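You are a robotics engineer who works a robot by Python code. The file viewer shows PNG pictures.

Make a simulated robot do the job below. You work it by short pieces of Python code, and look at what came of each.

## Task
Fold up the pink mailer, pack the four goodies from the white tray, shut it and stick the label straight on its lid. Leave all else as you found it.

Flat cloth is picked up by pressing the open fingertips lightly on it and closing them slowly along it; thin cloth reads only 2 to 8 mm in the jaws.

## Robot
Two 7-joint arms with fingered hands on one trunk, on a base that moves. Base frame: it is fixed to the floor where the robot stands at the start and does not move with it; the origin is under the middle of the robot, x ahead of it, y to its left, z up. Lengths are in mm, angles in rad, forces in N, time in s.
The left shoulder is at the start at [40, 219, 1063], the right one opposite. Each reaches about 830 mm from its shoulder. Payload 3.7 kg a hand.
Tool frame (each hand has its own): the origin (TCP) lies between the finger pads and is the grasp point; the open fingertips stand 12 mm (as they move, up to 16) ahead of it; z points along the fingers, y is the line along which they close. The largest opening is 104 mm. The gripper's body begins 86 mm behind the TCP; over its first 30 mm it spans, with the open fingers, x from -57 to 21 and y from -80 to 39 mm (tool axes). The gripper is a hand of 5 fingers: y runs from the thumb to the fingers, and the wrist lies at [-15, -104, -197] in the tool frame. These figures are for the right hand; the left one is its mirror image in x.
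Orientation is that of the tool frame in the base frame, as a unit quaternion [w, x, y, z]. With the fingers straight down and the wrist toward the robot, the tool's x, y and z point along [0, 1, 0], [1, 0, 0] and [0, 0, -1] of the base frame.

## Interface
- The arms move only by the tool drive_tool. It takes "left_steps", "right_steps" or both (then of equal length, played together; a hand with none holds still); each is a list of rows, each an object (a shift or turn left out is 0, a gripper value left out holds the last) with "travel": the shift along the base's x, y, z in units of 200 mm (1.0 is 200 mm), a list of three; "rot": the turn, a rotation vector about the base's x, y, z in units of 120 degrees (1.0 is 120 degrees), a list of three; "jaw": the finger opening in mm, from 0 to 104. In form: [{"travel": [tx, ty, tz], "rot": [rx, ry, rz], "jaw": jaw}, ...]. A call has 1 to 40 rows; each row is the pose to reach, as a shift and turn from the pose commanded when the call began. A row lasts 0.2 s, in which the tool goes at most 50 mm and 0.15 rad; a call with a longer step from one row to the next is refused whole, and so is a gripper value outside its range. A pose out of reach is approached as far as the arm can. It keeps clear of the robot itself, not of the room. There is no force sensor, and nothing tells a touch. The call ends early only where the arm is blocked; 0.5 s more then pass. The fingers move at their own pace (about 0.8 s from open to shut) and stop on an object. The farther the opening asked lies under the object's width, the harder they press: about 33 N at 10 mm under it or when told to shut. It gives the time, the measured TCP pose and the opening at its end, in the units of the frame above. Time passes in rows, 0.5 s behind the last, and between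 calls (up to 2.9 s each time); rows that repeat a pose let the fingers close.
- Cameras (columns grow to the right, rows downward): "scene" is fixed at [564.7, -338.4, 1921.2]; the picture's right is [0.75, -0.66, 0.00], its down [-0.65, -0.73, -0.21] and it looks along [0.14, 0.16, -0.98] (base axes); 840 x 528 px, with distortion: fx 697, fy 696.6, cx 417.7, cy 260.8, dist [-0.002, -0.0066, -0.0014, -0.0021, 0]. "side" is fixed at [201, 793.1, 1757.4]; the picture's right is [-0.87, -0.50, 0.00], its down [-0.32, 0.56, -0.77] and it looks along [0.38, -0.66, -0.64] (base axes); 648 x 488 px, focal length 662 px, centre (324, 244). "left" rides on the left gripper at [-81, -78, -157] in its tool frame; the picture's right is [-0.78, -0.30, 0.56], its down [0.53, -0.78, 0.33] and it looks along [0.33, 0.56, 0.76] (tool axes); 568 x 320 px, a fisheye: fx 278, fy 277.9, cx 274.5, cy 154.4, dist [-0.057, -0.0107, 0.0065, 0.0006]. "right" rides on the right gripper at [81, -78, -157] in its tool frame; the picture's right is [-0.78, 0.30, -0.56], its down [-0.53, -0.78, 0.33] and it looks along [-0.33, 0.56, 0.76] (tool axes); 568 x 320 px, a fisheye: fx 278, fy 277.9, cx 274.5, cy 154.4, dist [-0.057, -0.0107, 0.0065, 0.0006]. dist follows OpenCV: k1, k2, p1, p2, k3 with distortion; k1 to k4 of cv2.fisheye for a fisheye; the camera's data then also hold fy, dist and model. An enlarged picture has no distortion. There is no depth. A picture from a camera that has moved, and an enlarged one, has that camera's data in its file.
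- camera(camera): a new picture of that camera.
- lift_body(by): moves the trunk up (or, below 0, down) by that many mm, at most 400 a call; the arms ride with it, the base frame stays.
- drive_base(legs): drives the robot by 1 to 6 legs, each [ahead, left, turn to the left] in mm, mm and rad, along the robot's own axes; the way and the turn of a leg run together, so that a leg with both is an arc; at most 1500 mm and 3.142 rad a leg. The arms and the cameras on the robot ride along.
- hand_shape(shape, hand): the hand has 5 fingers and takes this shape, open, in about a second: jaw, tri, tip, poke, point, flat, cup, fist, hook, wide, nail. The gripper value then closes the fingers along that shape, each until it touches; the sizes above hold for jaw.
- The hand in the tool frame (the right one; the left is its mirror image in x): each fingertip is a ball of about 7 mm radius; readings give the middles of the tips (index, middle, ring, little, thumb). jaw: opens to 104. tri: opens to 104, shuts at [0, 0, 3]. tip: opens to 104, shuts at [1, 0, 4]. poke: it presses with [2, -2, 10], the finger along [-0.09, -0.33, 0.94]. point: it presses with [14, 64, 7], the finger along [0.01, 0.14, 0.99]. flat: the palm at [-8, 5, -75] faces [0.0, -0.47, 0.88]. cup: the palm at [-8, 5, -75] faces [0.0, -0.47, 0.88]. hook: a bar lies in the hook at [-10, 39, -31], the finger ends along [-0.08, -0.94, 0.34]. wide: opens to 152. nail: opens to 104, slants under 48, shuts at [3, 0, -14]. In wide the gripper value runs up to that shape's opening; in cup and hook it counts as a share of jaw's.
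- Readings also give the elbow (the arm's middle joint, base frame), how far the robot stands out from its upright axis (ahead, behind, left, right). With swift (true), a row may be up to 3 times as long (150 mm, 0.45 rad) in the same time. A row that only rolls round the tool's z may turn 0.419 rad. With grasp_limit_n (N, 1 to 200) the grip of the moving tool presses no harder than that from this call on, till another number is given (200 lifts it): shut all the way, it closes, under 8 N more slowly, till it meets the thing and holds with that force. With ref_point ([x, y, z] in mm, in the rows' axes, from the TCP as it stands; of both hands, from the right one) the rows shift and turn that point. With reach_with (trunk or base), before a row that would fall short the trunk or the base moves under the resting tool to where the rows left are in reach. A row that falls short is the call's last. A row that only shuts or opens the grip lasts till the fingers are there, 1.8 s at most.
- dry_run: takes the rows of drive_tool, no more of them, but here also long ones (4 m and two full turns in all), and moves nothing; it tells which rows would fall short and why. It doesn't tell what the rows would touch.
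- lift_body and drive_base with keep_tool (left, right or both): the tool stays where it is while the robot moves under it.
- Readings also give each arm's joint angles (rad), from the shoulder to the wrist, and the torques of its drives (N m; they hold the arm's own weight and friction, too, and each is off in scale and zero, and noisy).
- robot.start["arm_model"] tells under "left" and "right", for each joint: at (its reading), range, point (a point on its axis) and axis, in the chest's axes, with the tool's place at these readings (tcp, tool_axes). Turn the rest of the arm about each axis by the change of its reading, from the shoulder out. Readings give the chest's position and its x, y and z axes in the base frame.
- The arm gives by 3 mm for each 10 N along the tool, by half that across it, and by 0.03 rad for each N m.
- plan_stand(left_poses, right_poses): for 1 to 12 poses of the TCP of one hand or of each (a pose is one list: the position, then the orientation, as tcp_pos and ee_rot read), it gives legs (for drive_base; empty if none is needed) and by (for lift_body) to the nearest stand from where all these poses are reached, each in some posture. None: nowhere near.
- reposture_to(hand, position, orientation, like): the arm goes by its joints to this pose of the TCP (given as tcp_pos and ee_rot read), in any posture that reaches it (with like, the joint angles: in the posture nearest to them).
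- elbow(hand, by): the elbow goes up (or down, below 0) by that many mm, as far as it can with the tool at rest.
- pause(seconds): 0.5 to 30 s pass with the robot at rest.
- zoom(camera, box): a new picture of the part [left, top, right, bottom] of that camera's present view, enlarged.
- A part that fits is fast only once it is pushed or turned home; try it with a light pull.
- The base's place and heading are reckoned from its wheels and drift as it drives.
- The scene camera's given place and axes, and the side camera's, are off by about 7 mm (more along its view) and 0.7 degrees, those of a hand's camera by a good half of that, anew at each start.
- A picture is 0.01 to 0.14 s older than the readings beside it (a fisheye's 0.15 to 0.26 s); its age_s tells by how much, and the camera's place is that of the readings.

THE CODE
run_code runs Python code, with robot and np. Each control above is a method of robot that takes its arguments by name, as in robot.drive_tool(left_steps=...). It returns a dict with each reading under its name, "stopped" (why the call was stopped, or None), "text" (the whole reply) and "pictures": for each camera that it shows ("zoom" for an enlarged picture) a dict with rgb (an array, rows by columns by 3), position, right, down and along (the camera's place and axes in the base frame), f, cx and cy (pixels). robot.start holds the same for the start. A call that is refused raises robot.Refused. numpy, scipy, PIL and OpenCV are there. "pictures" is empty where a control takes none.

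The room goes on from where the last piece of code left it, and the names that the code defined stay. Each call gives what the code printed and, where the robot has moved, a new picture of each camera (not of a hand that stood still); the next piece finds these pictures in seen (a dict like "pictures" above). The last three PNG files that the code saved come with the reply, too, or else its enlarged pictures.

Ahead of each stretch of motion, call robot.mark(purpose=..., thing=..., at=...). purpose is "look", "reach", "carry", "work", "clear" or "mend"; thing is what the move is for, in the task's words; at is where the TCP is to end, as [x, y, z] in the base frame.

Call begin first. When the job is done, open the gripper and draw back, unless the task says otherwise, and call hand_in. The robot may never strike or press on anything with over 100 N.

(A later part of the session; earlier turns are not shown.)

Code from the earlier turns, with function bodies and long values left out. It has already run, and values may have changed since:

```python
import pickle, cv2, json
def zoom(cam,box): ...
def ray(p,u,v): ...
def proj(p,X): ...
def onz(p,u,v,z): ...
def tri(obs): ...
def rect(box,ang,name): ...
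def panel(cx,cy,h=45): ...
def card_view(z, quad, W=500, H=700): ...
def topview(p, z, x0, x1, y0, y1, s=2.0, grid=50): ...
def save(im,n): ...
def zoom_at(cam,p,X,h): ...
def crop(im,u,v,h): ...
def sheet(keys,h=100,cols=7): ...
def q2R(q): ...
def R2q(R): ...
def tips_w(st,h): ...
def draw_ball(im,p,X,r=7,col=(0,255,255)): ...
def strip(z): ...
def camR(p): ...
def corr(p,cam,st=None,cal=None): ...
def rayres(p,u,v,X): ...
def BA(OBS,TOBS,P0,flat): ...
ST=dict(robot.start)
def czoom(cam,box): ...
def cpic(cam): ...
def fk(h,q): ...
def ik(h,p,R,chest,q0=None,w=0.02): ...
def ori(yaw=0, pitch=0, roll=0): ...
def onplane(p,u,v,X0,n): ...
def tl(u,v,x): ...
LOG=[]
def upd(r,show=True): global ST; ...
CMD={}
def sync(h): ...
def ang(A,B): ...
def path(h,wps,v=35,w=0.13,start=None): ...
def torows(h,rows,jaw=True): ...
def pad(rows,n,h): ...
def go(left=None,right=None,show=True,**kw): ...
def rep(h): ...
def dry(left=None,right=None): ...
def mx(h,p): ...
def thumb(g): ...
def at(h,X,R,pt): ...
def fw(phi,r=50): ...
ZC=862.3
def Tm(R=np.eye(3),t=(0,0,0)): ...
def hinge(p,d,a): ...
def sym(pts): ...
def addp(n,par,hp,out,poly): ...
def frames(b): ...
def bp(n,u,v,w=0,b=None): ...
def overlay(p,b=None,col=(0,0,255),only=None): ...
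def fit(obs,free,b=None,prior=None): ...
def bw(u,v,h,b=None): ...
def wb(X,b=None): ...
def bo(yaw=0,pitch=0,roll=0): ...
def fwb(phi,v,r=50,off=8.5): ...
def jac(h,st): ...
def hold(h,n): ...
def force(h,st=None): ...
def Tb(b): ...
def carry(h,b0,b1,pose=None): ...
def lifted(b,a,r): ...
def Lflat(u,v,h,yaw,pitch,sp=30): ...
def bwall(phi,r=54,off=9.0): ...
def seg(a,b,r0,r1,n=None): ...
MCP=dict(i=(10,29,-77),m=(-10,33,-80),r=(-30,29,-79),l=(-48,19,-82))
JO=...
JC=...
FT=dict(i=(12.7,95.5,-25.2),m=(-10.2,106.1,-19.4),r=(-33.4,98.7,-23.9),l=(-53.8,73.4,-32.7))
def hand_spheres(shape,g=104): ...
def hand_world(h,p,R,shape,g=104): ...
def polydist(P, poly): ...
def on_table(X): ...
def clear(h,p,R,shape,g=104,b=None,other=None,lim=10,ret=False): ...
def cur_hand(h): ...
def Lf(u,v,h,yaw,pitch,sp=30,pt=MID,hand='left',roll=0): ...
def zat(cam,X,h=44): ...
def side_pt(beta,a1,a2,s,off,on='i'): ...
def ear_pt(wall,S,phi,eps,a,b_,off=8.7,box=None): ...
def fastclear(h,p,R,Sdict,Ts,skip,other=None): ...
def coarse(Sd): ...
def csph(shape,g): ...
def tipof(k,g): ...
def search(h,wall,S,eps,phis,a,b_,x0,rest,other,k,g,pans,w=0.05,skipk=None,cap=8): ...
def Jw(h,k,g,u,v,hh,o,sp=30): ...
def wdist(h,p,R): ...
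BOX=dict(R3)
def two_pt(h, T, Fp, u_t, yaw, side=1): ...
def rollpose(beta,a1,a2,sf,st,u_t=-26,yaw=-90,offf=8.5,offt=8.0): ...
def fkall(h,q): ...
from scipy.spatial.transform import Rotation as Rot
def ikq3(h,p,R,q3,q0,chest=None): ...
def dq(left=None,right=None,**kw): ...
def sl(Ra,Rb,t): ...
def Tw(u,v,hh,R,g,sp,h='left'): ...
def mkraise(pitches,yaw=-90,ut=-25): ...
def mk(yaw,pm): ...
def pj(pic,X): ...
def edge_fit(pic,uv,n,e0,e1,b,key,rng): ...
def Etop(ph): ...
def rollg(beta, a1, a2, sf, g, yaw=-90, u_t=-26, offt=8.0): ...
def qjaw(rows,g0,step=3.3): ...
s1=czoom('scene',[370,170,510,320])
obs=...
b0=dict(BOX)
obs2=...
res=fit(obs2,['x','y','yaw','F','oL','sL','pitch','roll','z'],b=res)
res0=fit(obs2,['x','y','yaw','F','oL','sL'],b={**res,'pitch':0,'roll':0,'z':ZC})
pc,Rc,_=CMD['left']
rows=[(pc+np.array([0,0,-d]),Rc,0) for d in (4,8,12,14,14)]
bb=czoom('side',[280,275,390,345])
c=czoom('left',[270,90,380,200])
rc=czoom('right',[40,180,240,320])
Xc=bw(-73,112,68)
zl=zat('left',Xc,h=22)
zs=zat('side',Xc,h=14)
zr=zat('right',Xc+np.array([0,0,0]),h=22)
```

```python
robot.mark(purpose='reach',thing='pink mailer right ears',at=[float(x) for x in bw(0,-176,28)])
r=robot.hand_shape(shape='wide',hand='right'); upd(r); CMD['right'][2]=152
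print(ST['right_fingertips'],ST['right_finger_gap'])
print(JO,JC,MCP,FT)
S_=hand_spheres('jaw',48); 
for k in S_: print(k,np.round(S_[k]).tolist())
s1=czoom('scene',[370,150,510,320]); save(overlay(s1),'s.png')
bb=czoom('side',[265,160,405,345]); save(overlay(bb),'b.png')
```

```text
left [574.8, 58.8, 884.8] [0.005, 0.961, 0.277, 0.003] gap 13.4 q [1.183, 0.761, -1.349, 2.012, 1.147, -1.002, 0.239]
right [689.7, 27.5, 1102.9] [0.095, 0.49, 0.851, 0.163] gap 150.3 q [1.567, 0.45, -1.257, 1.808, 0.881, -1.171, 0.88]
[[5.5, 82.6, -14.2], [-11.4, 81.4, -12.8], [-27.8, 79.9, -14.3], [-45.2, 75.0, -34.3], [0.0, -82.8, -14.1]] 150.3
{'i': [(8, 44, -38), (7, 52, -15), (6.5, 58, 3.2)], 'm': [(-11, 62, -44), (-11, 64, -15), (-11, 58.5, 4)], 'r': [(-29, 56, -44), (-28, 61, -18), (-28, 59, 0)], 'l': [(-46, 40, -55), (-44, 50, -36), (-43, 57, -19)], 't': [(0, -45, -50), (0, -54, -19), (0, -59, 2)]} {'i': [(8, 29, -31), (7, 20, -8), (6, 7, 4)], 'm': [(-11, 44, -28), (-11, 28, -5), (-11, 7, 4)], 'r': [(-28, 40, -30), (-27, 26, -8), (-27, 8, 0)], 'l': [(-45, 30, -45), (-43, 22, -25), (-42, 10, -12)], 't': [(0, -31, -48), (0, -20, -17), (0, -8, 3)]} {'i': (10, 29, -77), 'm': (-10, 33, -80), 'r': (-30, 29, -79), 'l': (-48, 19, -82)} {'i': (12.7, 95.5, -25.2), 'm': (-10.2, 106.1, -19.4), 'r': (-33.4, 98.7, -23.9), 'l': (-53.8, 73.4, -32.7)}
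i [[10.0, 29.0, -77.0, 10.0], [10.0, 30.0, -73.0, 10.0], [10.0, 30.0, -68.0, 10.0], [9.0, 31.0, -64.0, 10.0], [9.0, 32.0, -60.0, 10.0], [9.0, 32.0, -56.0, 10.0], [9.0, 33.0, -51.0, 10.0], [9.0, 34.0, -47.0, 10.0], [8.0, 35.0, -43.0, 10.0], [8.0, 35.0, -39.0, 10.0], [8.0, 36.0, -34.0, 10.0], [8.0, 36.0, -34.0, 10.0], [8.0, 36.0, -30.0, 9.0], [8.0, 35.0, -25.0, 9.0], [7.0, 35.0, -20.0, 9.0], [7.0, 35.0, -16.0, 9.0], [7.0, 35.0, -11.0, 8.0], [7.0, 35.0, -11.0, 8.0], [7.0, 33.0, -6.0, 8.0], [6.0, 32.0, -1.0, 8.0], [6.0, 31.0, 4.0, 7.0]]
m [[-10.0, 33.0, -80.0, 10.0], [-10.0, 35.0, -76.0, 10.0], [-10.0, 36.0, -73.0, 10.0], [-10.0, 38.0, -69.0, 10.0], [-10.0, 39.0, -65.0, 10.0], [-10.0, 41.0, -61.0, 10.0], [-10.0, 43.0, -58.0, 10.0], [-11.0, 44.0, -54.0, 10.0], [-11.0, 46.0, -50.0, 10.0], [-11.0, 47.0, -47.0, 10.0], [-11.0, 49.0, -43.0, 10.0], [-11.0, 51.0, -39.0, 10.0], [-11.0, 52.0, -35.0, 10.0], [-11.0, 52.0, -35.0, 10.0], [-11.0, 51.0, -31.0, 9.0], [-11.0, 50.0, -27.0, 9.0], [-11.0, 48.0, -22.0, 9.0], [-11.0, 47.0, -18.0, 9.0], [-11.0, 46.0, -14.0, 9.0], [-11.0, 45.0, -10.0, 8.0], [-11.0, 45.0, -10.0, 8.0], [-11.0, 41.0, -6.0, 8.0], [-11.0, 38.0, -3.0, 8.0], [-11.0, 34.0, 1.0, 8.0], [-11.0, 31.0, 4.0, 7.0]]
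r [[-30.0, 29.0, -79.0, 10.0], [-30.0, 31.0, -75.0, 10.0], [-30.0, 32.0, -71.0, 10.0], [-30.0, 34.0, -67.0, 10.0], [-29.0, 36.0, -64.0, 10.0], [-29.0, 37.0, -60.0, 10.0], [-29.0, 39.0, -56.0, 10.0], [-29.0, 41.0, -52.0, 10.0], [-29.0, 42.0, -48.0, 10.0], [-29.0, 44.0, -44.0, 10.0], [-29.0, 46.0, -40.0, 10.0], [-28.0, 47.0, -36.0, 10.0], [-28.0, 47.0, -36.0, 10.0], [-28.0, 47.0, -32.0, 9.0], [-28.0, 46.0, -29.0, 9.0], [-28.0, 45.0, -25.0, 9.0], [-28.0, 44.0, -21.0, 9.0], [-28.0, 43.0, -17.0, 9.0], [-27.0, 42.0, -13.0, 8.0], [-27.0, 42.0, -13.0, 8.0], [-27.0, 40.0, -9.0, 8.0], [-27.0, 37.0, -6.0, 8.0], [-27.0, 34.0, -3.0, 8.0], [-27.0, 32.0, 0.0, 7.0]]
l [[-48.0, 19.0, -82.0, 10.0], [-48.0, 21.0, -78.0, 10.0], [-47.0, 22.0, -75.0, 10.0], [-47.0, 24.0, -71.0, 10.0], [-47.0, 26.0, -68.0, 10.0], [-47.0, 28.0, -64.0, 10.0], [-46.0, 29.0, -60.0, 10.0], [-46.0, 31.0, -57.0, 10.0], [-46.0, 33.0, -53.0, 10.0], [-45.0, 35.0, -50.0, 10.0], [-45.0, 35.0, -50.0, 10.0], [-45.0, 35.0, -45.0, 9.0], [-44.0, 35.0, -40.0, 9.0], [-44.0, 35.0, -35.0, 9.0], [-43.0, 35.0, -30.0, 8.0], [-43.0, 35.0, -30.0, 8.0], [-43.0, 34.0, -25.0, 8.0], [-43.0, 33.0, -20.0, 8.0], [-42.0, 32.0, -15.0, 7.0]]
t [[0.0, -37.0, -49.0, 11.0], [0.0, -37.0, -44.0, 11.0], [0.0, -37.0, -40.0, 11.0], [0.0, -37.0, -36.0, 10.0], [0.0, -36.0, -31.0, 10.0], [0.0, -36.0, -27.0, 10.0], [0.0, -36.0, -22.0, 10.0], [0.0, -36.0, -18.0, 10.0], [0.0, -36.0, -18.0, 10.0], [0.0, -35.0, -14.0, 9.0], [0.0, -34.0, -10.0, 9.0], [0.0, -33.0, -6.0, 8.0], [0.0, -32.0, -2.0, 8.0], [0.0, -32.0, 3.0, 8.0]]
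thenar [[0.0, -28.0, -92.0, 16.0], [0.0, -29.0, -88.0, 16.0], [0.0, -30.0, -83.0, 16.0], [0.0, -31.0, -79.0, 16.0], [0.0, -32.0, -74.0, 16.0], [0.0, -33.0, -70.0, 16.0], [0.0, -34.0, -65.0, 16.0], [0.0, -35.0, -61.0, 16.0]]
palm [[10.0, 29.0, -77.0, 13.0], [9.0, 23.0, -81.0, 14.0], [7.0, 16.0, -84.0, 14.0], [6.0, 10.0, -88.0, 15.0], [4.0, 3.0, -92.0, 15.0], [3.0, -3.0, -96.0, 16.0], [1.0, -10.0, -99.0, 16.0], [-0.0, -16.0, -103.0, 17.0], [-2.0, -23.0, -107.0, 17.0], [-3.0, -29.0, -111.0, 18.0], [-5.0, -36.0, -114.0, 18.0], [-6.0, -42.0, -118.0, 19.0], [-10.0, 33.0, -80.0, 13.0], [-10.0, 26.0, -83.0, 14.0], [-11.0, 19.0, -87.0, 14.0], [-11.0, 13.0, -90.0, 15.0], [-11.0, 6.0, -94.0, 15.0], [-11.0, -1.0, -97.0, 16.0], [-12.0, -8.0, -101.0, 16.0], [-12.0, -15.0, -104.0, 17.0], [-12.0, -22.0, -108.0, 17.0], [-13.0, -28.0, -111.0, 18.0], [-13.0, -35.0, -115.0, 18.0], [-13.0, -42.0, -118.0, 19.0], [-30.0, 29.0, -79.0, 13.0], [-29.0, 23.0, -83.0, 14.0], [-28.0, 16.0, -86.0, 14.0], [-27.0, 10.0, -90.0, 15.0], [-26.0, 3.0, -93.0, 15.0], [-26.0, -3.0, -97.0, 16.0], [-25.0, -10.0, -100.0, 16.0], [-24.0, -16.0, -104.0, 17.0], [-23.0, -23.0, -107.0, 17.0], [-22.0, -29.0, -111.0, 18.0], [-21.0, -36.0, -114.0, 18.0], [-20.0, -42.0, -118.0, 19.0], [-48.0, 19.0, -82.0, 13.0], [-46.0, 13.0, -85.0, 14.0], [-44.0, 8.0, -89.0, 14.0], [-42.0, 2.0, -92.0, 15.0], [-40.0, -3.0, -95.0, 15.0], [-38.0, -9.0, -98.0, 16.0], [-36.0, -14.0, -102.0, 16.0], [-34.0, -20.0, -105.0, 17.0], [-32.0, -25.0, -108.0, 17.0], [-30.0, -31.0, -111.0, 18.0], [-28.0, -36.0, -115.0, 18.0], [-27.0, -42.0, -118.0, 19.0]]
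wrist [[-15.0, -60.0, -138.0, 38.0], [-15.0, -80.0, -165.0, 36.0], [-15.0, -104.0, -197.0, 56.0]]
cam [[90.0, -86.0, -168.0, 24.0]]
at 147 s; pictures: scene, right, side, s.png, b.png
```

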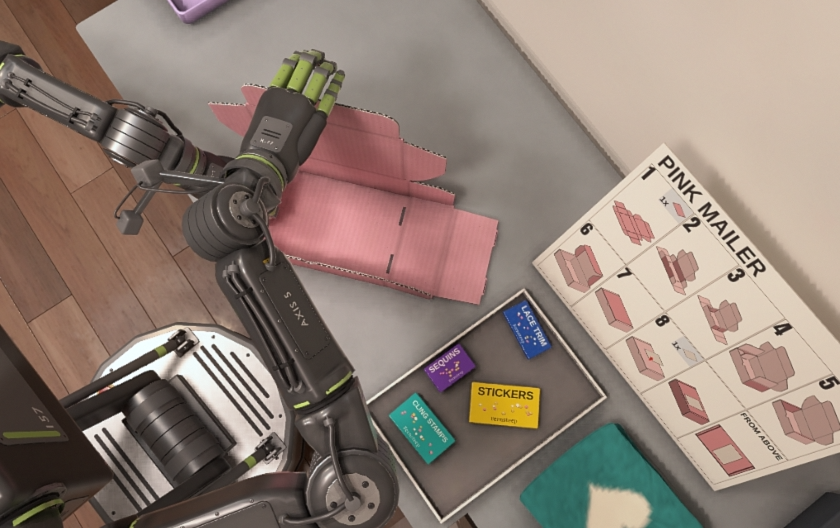

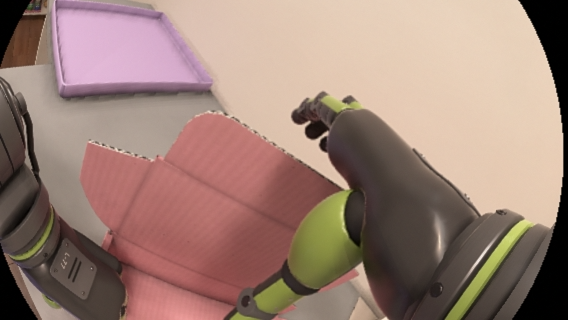

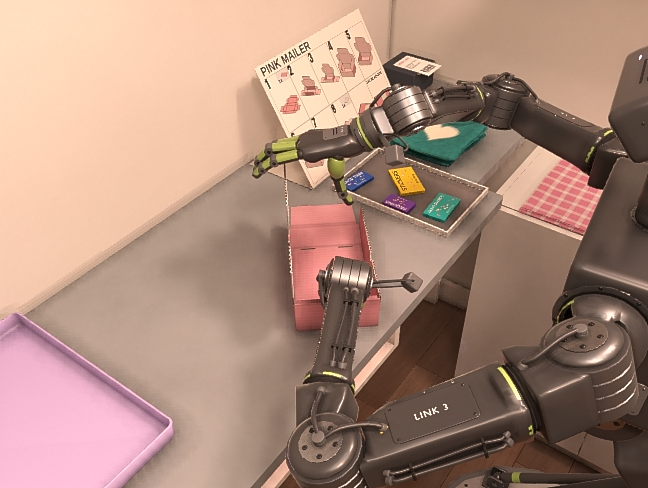

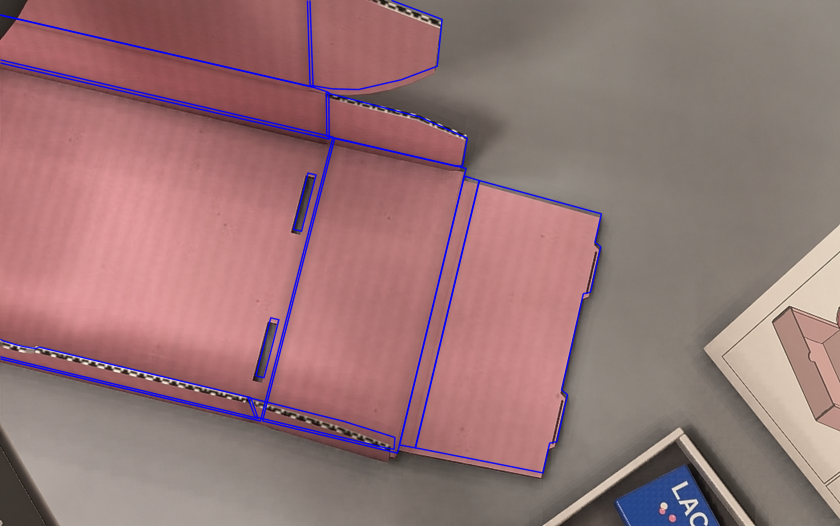

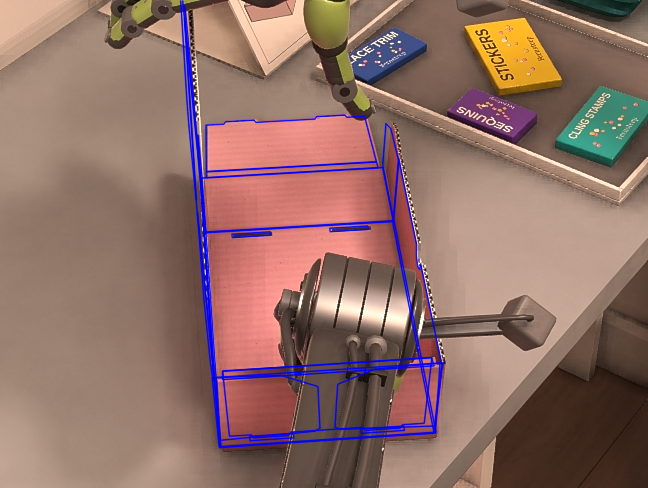

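```python
_hs0=hand_spheres
JWD={'i':[(8,52,-46),(7,68,-28),(5.5,82.6,-14.2)],'m':[(-11,68,-52),(-11,79,-30),(-11.4,81.4,-12.8)],'r':[(-29,62,-52),(-28,75,-31),(-27.8,79.9,-14.3)],'l':[(-46,47,-62),(-45,63,-47),(-45.2,75,-34.3)],'t':[(0,-56,-58),(0,-72,-32),(0,-82.8,-14.1)]}
JO0=dict(JO)
def hand_spheres(shape,g=104):
    global JO
    if shape=='jaw' and g>104:
        t=(g-104)/48; JO={k:[tuple(np.array(a_)*(1-t)+np.array(b_)*t) for a_,b_ in zip(JO0[k],JWD[k])] for k in JO0}
        try: return _hs0('jaw',104)
        finally: JO=JO0
    return _hs0(shape,g)
BOX.update(F=86.5,B=89,x=659.3,y=-24.3)
def Bw(u,v,hh,o,g,sp): return (bw(u,v,hh),bo(*o),g,sp)
print(np.round(wb(CMD['right'][0])))
WE=[Bw(40,-120,238,(-2,18,0),152,45),Bw(20,-200,190,(2,10,0),152,45),Bw(10,-204,80,(7,2,0),152,40),Bw(9,-196,36,(8,0,0),152,25),Bw(4,-183,33,(8,0,0),152,14),Bw(-14,-180,33,(8,0,0),152,12),Bw(-15,-171,33,(-1,0,0),152,10)]
WE2=[Bw(-5,-168,33,(-3,0,0),124,4),Bw(-1,-163,34,(-4,0,0),102,3),Bw(-1,-154,35,(-4,0,0),72,3.3),Bw(-1,-140,35,(-4,0,0),48,5),Bw(-1,-112,35,(-4,0,0),48,11),Bw(-1,-85,35,(-4,0,0),48,9)]
rows=path('right',WE+WE2); print(len(rows),dq(right=rows[:40]))
for i,(p,R_,g) in enumerate(rows):
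    print(i,np.round(wb(p)),round(g),clear('right',p,R_,'jaw',g,other=cur_hand('left'),lim=10))
```

```text
[ 54.  22. 242.]
33 every row is in reach
0 [ 52. -21. 241.] 152 
1 [ 49. -61. 241.] 152 
2 [  44. -100.  239.] 152 
3 [  36. -138.  235.] 152 
4 [  26. -179.  215.] 152 
5 [  20. -200.  188.] 152 
6 [  16. -204.  154.] 152 
7 [  13. -205.  115.] 152 
8 [  10. -204.   81.] 152 
9 [   9. -201.   53.] 152 
10 [   9. -196.   36.] 152 i/eBR:2
11 [   5. -184.   33.] 152 i/eBR:-8 m/eBR:3 t/eFR:5
12 [  -5. -181.   33.] 152 m/eBR:-8 i/eBR:-8 t/eFR:4 r/eBR:7
13 [ -15. -179.   33.] 152 m/eBR:0 i/eBR:1 t/eFR:8 r/eBR:9
14 [ -15. -172.   33.] 152 i/eBR:1 m/eBR:2 t/eFR:3
15 [ -13. -170.   33.] 145 t/eFR:-4 i/eBR:2 m/eBR:3
16 [  -9. -169.   33.] 135 t/eFR:-9 i/eBR:2 m/eBR:3
17 [  -5. -168.   33.] 125 t/eFR:-6 m/eBR:3 i/eBR:4
18 [  -4. -166.   33.] 116 t/eFR:0 m/eBR:4 i/eBR:7
19 [  -2. -164.   34.] 107 m/eBR:5 t/eFR:6 i/eBR:10
20 [  -1. -162.   34.] 98 m/eBR:6
21 [  -0. -159.   35.] 88 m/eBR:9
22 [  -1. -156.   35.] 78 
23 [  -1. -153.   35.] 69 
24 [  -1. -149.   35.] 62 
25 [  -1. -144.   35.] 54 
26 [  -1. -139.   35.] 48 
27 [  -1. -129.   35.] 48 
28 [  -1. -118.   35.] 48 
29 [  -1. -109.   35.] 48 
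30 [  -1. -100.   35.] 48 
31 [ -1. -92.  35.] 48 
32 [ -1. -85.  35.] 48
at 147 s; pictures: scene, side
```

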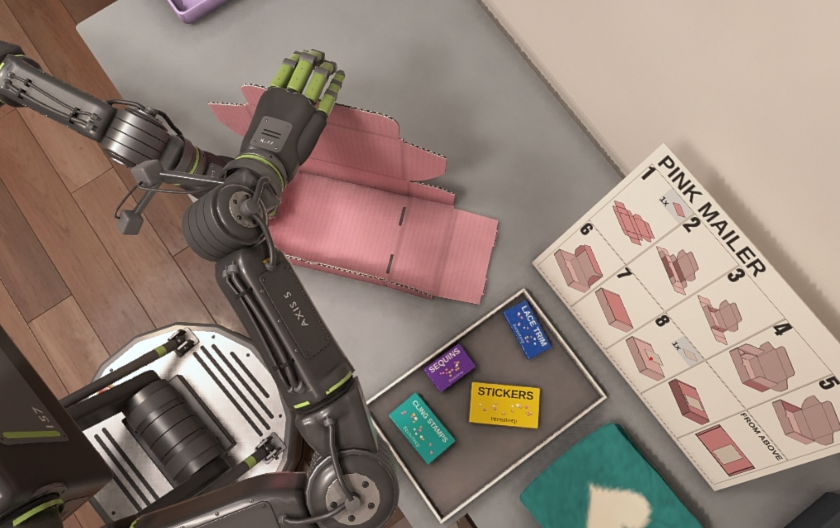

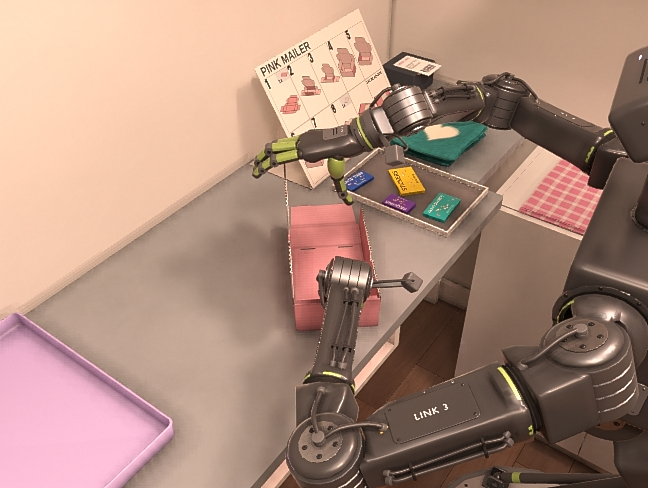

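```python
WE=[Bw(40,-120,238,(-2,18,0),152,45),Bw(22,-200,190,(3,10,0),152,45),Bw(17,-206,80,(10,2,0),152,40),Bw(17,-198,38,(12,0,0),152,25),Bw(12,-186,33,(12,0,0),152,14),Bw(-15,-182,33,(10,0,0),152,14),Bw(-16,-171,33,(-1,0,0),152,10)]
rows=path('right',WE)
for i,(p,R_,g) in enumerate(rows[8:]): print(i,np.round(wb(p)),round(g),clear('right',p,R_,'jaw',g,other=cur_hand('left'),lim=10))
robot.mark(purpose='reach',thing='pink mailer right ears',at=[float(x) for x in WE[-1][0]])
r=go(right=rows)
print([ (k,np.round(wb(v),1).tolist()) for k,v in zip('imrlt',tips_w(ST,'right'))])
s1=czoom('scene',[370,150,510,320]); save(overlay(s1),'s.png')
bb=czoom('side',[265,180,405,285]); save(overlay(bb),'b.png')
```

```text
0 [  17. -206.   82.] 152 
1 [  17. -204.   55.] 152 
2 [  17. -198.   38.] 152 i/eBR:6
3 [  13. -187.   33.] 152 i/eBR:-4 m/eBR:10
4 [   1. -183.   33.] 152 i/eBR:-8 m/eBR:-2 r/eBR:7 t/eFR:8
5 [ -13. -183.   33.] 152 m/eBR:-2 i/eBR:0 r/eBR:7
6 [ -17. -179.   33.] 152 m/eBR:3 i/eBR:3 t/eFR:9
7 [ -16. -171.   33.] 152 i/eBR:1 m/eBR:3 t/eFR:3
right at [744.3, -173.7, 897.8] err [0.6 0.2 2.5] rot err [ 0.   0.  -0.2] gap 152.0 q [1.278, 0.702, -1.299, 1.408, 1.279, -0.967, 0.098] tau [15.95, -1.16, 6.35, 1.98, 0.39, 0.43, 0.22] t 151.1
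[('i', [66.9, -166.7, 50.3]), ('m', [67.1, -183.9, 48.7]), ('r', [67.8, -200.6, 51.8]), ('l', [60.0, -219.3, 73.2]), ('t', [-99.0, -172.6, 50.2])]
at 151 s; pictures: scene, right, side, s.png, b.png
```

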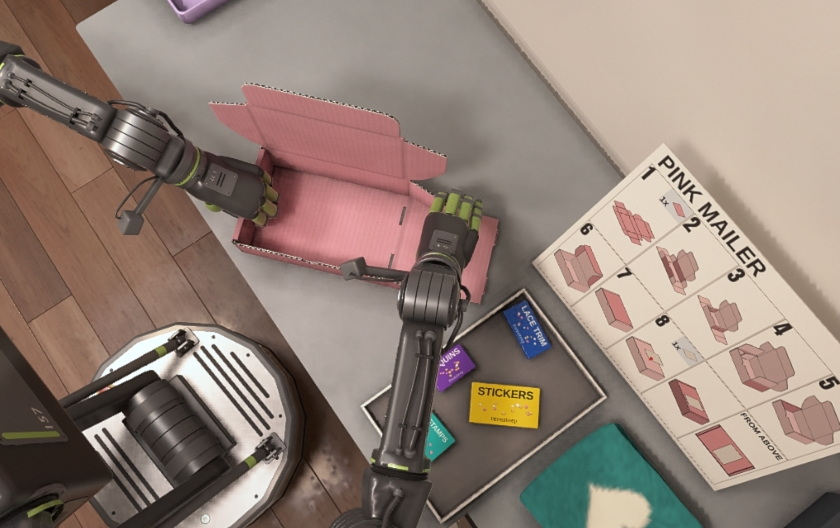

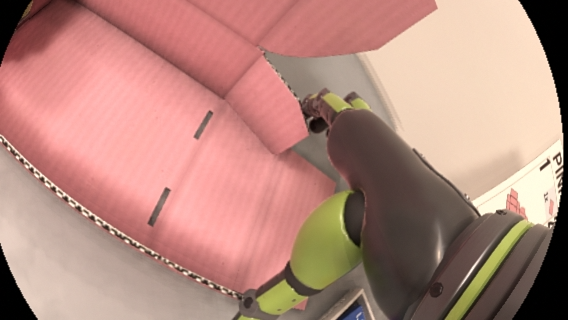

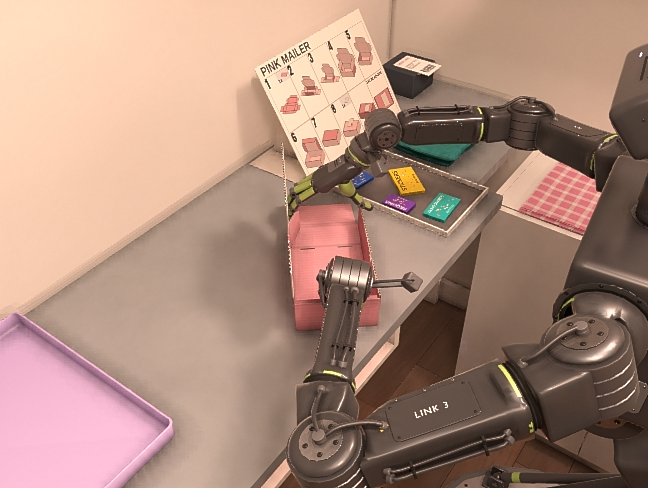

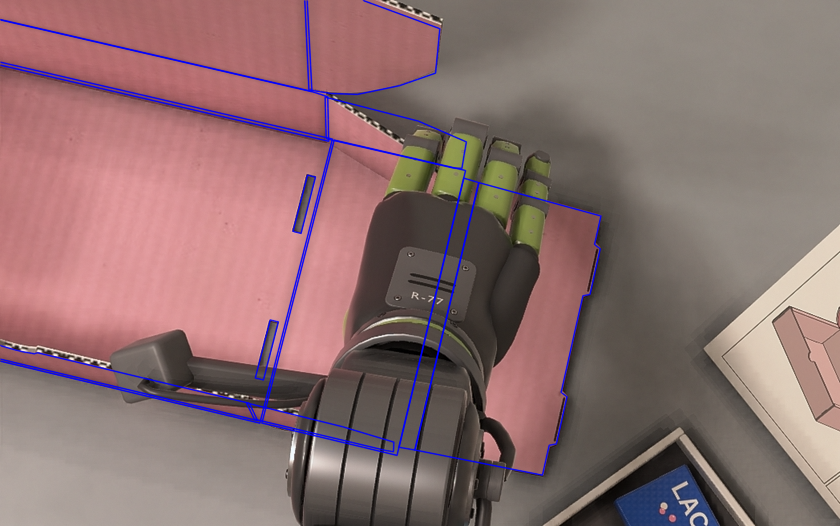

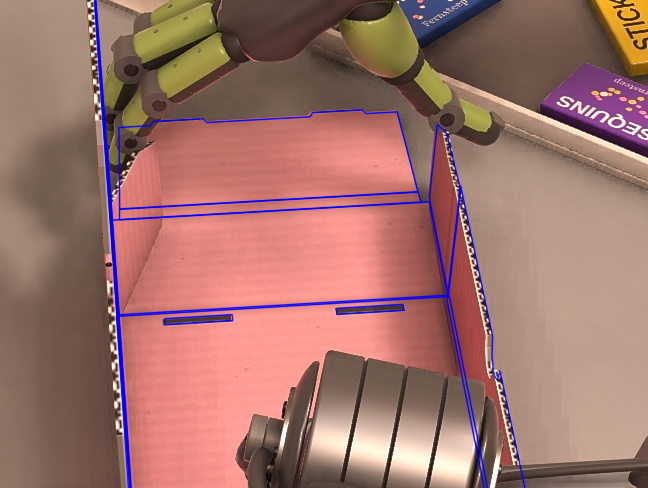

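```python
WE2=[Bw(-14,-169,27,(-2,0,0),140,4),Bw(-6,-167,27,(-3,0,0),122,4),Bw(-1.5,-162,30,(-4,0,0),102,3.3),Bw(-1.5,-153,32,(-4,0,0),72,3.3),Bw(-1.5,-139,33,(-4,0,0),48,5),Bw(-1.5,-112,33,(-4,0,0),48,11),Bw(-1.5,-86,33,(-4,0,0),48,9)]
rows=qjaw(path('right',WE2),152); print([round(x[2]) for x in rows])
robot.mark(purpose='work',thing='pink mailer right ears',at=[float(x) for x in WE2[-1][0]])
r=go(right=rows)
print([ (k,np.round(wb(v),1).tolist()) for k,v in zip('imrlt',tips_w(ST,'right'))])
b1=dict(BOX); b1.update(eFR=137,eBR=137)
rc=cpic('right'); save(overlay(rc,b1,only=['eFR','eBR','base']),'r.png')
bb=czoom('side',[265,180,405,285]); save(overlay(bb,b1,only=['eFR','eBR','base']),'b.png')
```

```text
[145, 137, 128, 120, 111, 102, 91, 81, 70, 62, 53, 48, 48, 48, 48, 48, 48]
right at [706.3, -97.1, 895.8] err [-0.8 -1.3  0.5] rot err [ 0.1 -0.1  0.3] gap 44.3 q [1.285, 0.627, -1.358, 1.609, 1.061, -1.03, 0.48] tau [16.81, -1.12, 7.7, 1.63, -0.07, 0.67, 0.06] t 155.0
[('i', [27.4, -82.3, 29.7]), ('m', [25.8, -99.5, 29.0]), ('r', [27.5, -115.2, 34.6]), ('l', [27.7, -130.8, 45.9]), ('t', [-31.4, -84.6, 32.5])]
at 155 s; pictures: scene, right, side, r.png, b.png
```

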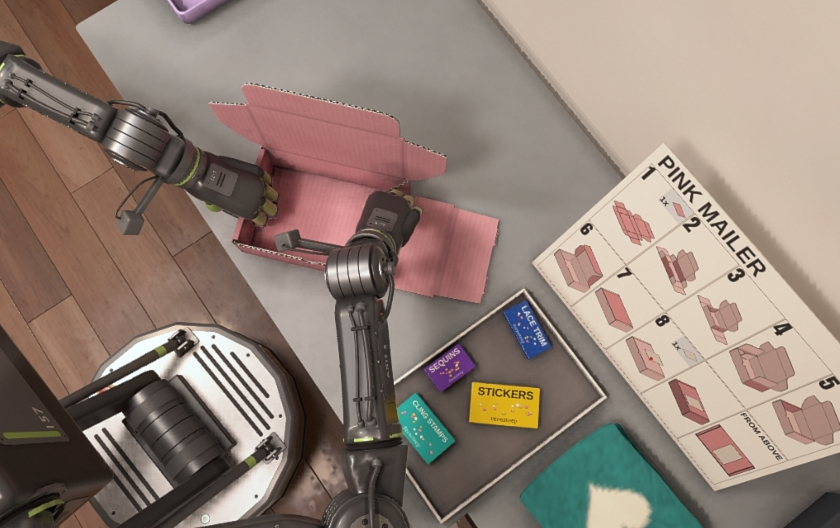

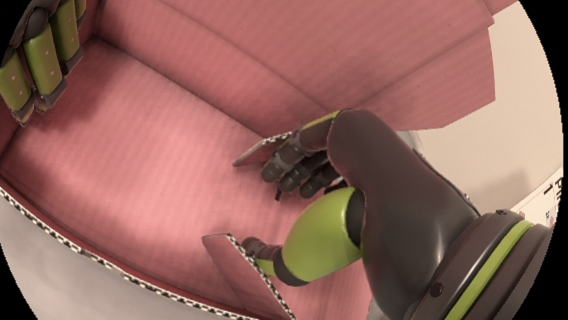

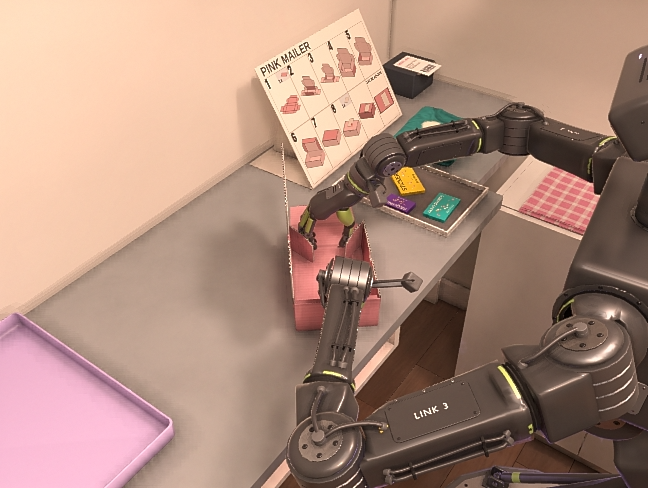

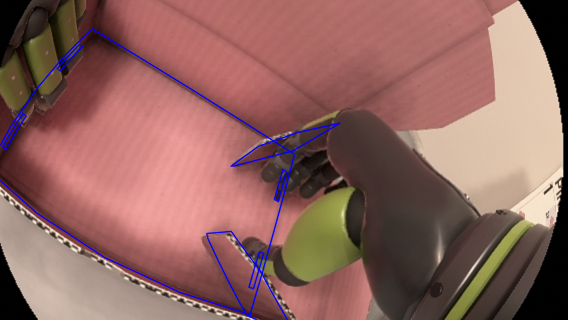

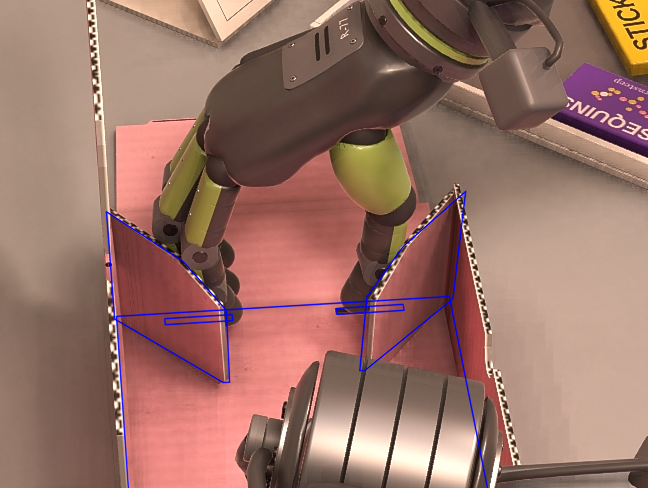

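```python
z1=czoom('right',[0,10,130,170]); save(z1['rgb'],'a.png'); save(overlay(z1,only=['base','iL']),'b.png')
z2=czoom('scene',[225,140,315,260]); save(z2['rgb'],'c.png')
```

```text
at 155 s; pictures: a.png, b.png, c.png
```

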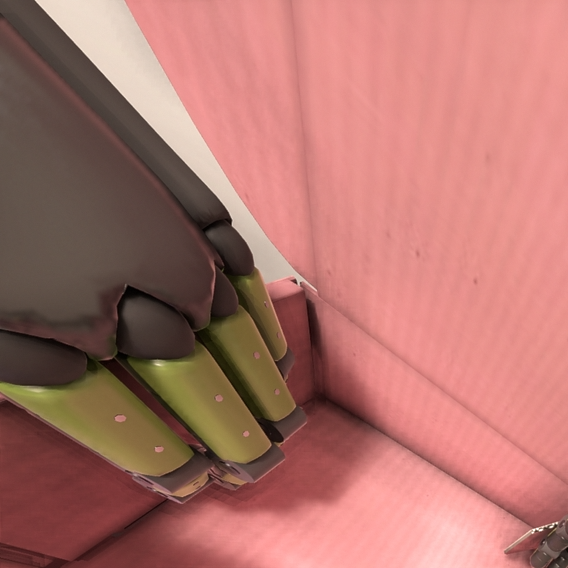

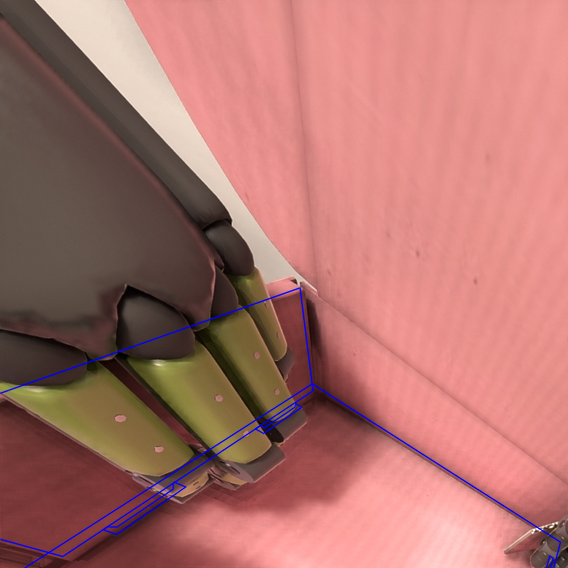

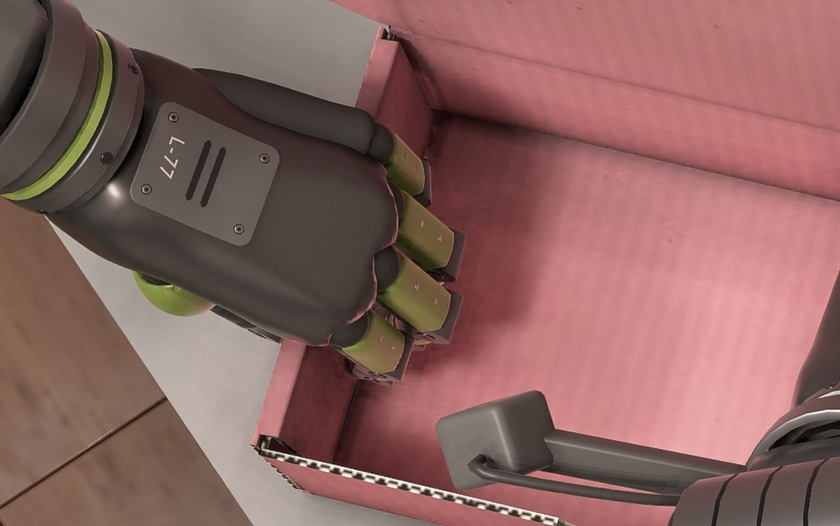

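```python
BOX.update(eFR=76,eBR=76)
B0=dict(BOX); B1=dict(BOX); B1.update(x=616,y=15,yaw=-32)
from scipy.interpolate import CubicSpline
def boxpath(t):
    s=3*t*t-2*t**3 if False else t
    b=dict(B0); b['x']=float(np.interp(s,[0,.3,.65,1],[B0['x'],652,636,B1['x']])); b['y']=float(np.interp(s,[0,.15,.35,.65,1],[B0['y'],5,26,28,B1['y']])); b['yaw']=B0['yaw']+(B1['yaw']-B0['yaw'])*s; return b
pL,RL,_=CMD['left']; pL0=pL+np.array([0,0,13.5])
def carry2(p,R_,b0,b1):
    Rz=Rot.from_euler('z',b1['yaw']-b0['yaw'],degrees=True).as_matrix(); c0=np.array([b0['x'],b0['y'],0]); c1=np.array([b1['x'],b1['y'],0])
    return c1+Rz@(p-c0),Rz@R_
ts=np.r_[0.02,0.07,np.linspace(0.14,0.9,10),0.96,0.99,1]
nL0=5
rowsL=[(pL,RL,0)]*3+[(pL+np.array([0,0,7.]),RL,0),(pL0,RL,0)]+[(*carry2(pL0,RL,B0,boxpath(t)),0) for t in ts]
bxs=[B0]*nL0+[boxpath(t) for t in ts]
def boB(b,yaw,pitch,roll=0): return ori(b['yaw']+yaw,pitch,roll)
Rs=boB(B1,90,60); Ps=at('right',bw(-40,-300,25,B1),Rs,tipof('t',104))
WRr=[Bw(-1.5,-112,38,(-4,0,0),48,14),Bw(-3,-128,62,(-3,0,0),48,25),Bw(-15,-140,105,(0,6,0),56,35),(np.array([620,-200,1000.]),ori(46,30),84,40),(np.array([520,-230,975.]),ori(54,50),104,30),(Ps,Rs,104,22)]
rowsR=path('right',WRr); print(len(rowsL),len(rowsR))
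n=max(len(rowsL),len(rowsR)); rowsL+= [rowsL[-1]]*(n-len(rowsL)); rowsR+=[rowsR[-1]]*(n-len(rowsR)); bxs+=[bxs[-1]]*(n-len(bxs))
rowsR=qjaw(rowsR,48)
print(dq(left=rowsL,right=rowsR))
for i in range(n):
    b=bxs[i]; cs=[bp('iR',s*68.4,-260,b=b) for s in (1,-1)]
    trayd=min(c_[1]-(-275-0.1067*(c_[0]-510)) for c_ in cs)
    print(i,round(b['yaw']),round(trayd),np.round(rowsR[i][0]),round(wdist('left',*rowsL[i][:2])),round(wdist('right',*rowsR[i][:2])),clear('right',rowsR[i][0],rowsR[i][1],'jaw',rowsR[i][2],b=b,other=hand_world('left',rowsL[i][0],rowsL[i][1],'jaw',8),lim=25))
print('wrist',Ps+Rs@np.array([-15,-104,-197]))
```

```text
20 16
every row is in reach
0 35 25 [ 715. -107.  897.] 368 462 m/eBR:-6 r/eBR:-3 l/eBR:12 t/eFR:13 m/dR:16 i/eBR:16 m/B:16 m/lid:17 r/dR:23 m/base:23 m/oR:23 thenar/eFR:23 i/base:24 t/base:24
1 35 25 [ 723. -118.  901.] 368 468 m/eBR:-5 t/eFR:-0 i/eBR:3 r/eBR:10 m/dR:17 thenar/eFR:21 m/B:22 l/eBR:25 m/lid:25
2 35 25 [ 730. -130.  923.] 368 473 i/eBR:-8 t/eFR:-6 m/eBR:7 m/dR:17 r/eBR:24
3 35 25 [ 728. -143.  957.] 367 461 t/eFR:22
4 35 25 [ 720. -156.  976.] 365 443 
5 33 26 [ 692. -172.  989.] 368 409 
6 30 30 [ 654. -188.  997.] 375 373 
7 25 36 [ 619. -200. 1000.] 387 348 
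8 20 39 [ 590. -211.  997.] 405 333 
9 14 44 [ 561. -222.  989.] 423 326 
10 9 47 [ 534. -229.  980.] 441 326 
11 3 49 [ 511. -230.  972.] 459 326 
12 -3 53 [ 490. -227.  964.] 476 321 
13 -8 54 [ 470. -220.  956.] 494 317 
14 -14 46 [ 453. -209.  948.] 510 314 
15 -20 41 [ 438. -195.  939.] 525 311 
16 -25 38 [ 438. -195.  939.] 541 311 
17 -29 37 [ 438. -195.  939.] 551 311 
18 -31 37 [ 438. -195.  939.] 556 311 
19 -32 38 [ 438. -195.  939.] 558 311 
wrist [ 332.6 -391.4  947.8]
at 155 s; pictures: scene, side
```

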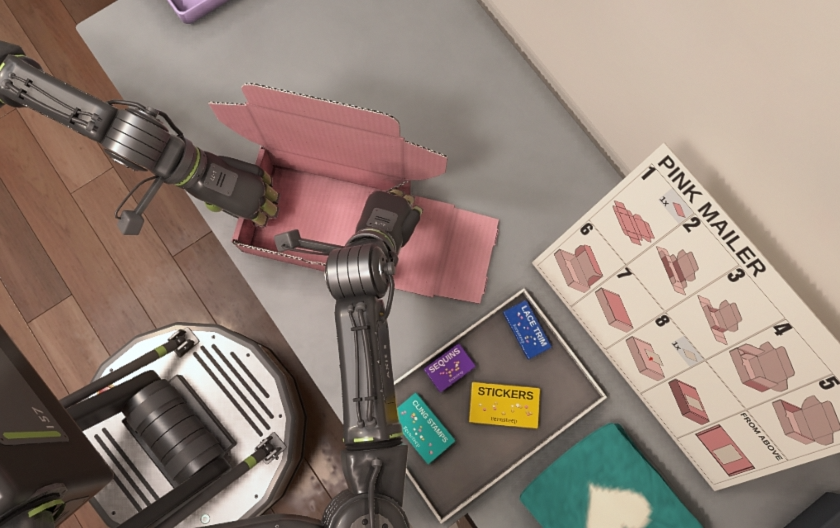

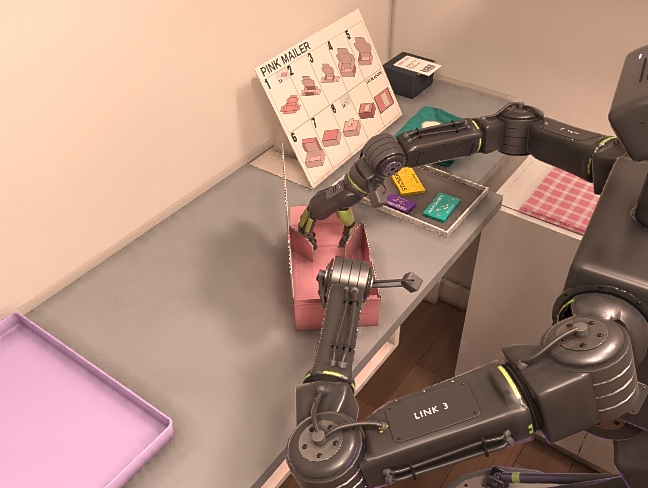

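```python
print(type(LOG),len(LOG),type(LOG[-1]))
L_=[l for l in LOG if isinstance(l,dict) and abs(l.get('t',0)-121.9)<0.05]
print(len(L_))
if L_:
    st=L_[0]; p=np.array(st['left_tcp_pos']); Rl=q2R(st['left_ee_rot'])
    C_=p+Rl@np.array([-81,-78,-157]); Rc_=Rl@np.array([[-0.78,-0.30,0.56],[0.53,-0.78,0.33],[0.33,0.56,0.76]]).T
    K=np.array([[278,0,274.5],[0,277.9,154.4],[0,0,1]]); D=np.array([-0.057,-0.0107,0.0065,0.0006])
    for nm,uv in dict(cap=(390,78),foot=(425,95),mug=(432,70),green=(412,122),towelL=(375,225),towelR=(415,165),cabcornerTop=(368,240),cabtop2=(430,133),cabtop3=(447,55)).items():
        n_=cv2.fisheye.undistortPoints(np.array([[uv]],float),K,D)[0,0]; d=Rc_@np.r_[n_,1]; d/=np.linalg.norm(d)
        print(nm,np.round(d,3),[np.round(C_+d*(y-C_[1])/d[1]).tolist() for y in (-500,-700)])
q0=np.array(ST['right_joint angles'])
for q3 in (-2.0,-1.6,-1.2,-0.8,-0.4):
    q,e,el=ikq3('right',Ps,Rs,q3,np.array([1,1,q3,2.1,1.3,-0.3,-0.2])); print(q3,np.round(q,2),round(e,3),np.round(el))
```

```text
<class 'list'> 55 <class 'dict'>
1
cap [-0.6 -0.8  0.1] [[-70.0, -500.0, 982.0], [-229.0, -700.0, 1001.0]]
foot [-0.6 -0.8 -0.1] [[-66.0, -500.0, 844.0], [-224.0, -700.0, 828.0]]
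mug [-0.7 -0.7 -0.1] [[-193.0, -500.0, 845.0], [-384.0, -700.0, 829.0]]
green [-0.5 -0.8 -0.1] [[58.0, -500.0, 856.0], [-68.0, -700.0, 843.0]]
towelL [-0.2 -1.  -0.1] [[403.0, -500.0, 834.0], [368.0, -700.0, 815.0]]
towelR [-0.4 -0.9 -0.1] [[189.0, -500.0, 797.0], [97.0, -700.0, 769.0]]
cabcornerTop [-0.1 -1.  -0.1] [[449.0, -500.0, 832.0], [426.0, -700.0, 812.0]]
cabtop2 [-0.5 -0.8 -0.1] [[65.0, -500.0, 786.0], [-59.0, -700.0, 755.0]]
cabtop3 [-0.7 -0.7 -0.1] [[-311.0, -500.0, 800.0], [-533.0, -700.0, 772.0]]
-2.0 [ 1.1  1.6 -2.   2.2  0.7  0.9  0.2] 0.0 [ 175. -536. 1149.]
-1.6 [ 0.7  1.6 -1.6  2.2  0.7  0.9  0.2] 0.0 [ 180. -536. 1153.]
-1.2 [ 0.2  1.6 -1.2  2.2  0.7  0.9  0.1] 0.0 [ 186. -536. 1157.]
-0.8 [-0.2  1.6 -0.8  2.2  0.8  0.9  0.1] 0.0 [ 195. -536. 1163.]
-0.4 [-0.6  1.7 -0.4  2.2  0.8  1.   0. ] 0.0 [ 219. -533. 1178.]
at 155 s; pictures: none, as the robot has not moved
```

```python
robot.mark(purpose='carry',thing='pink mailer, turned so its right panel overhangs the desk edge',at=[float(x) for x in rowsL[-1][0]])
r=go(left=rowsL,right=rowsR)
BOX.update(B1)
s1=czoom('scene',[220,100,460,440]); save(overlay(s1),'s.png')
bb=czoom('side',[240,180,460,400]); save(overlay(bb),'b.png')
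```

```text
left at [661.2, 125.0, 885.8] err [ 0.2 -1.1  0.5] rot err [-0.1  0.   0.5] gap 7.7 q [1.318, 0.44, -1.295, 1.002, 1.936, -1.618, -1.613] tau [18.42, -0.88, 5.77, 2.31, 0.37, -0.07, 0.17] t 161.6
right at [438.7, -194.9, 937.8] err [ 0.9 -0.2 -1.6] rot err [-0.1  0.1  0. ] gap 102.4 q [-0.56, 0.435, 0.45, 2.217, 2.196, -1.063, -1.403] tau [-0.25, 3.71, 3.51, 5.34, 0.96, 0.14, 0.14] t 161.6
at 162 s; pictures: scene, right, left, side, s.png, b.png
```

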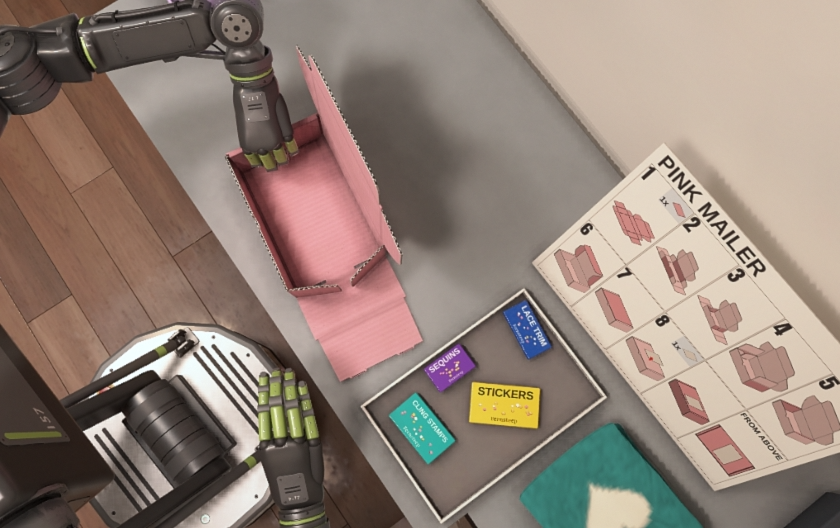

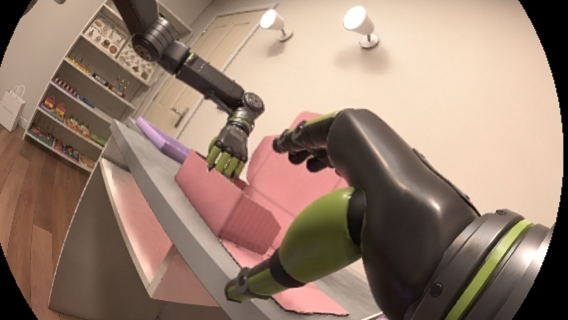

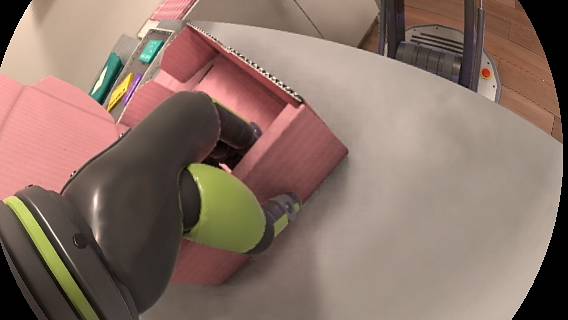

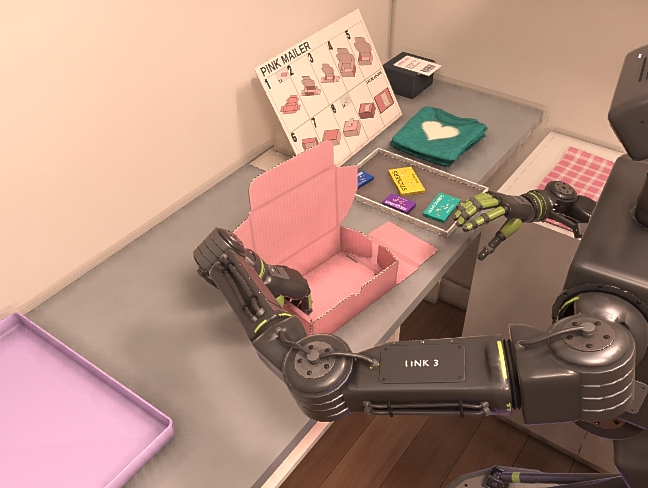

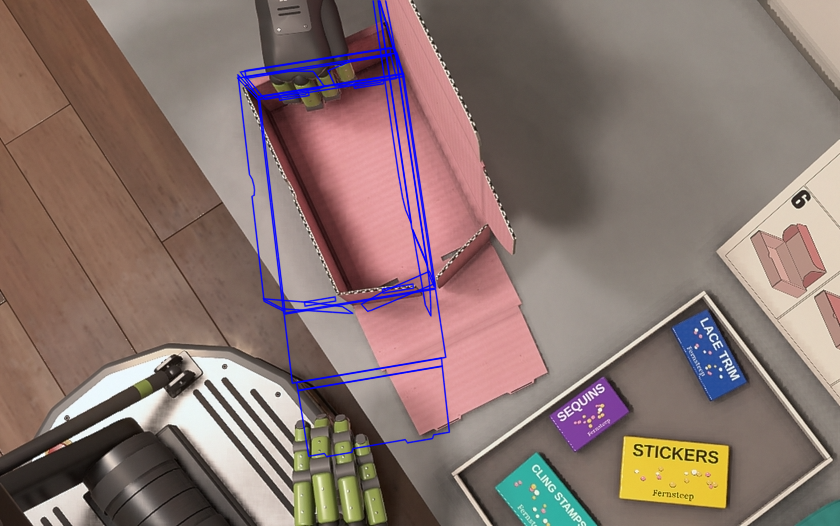

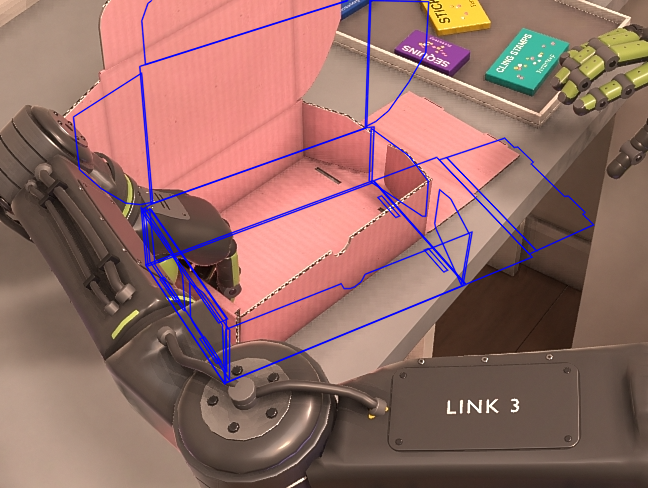

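```python
s1=czoom('scene',[270,220,440,390]); save(s1['rgb'],'s.png')
s2=czoom('scene',[205,90,345,200]); save(s2['rgb'],'s2.png')
print(ST['left_fingertips'])
```

```text
[[-6.2, 14.4, 4.1], [10.8, 9.7, 3.0], [27.0, 5.7, -1.8], [42.0, 10.1, -13.4], [-3.7, -4.8, 0.7]]
at 162 s; pictures: s.png, s2.png
```

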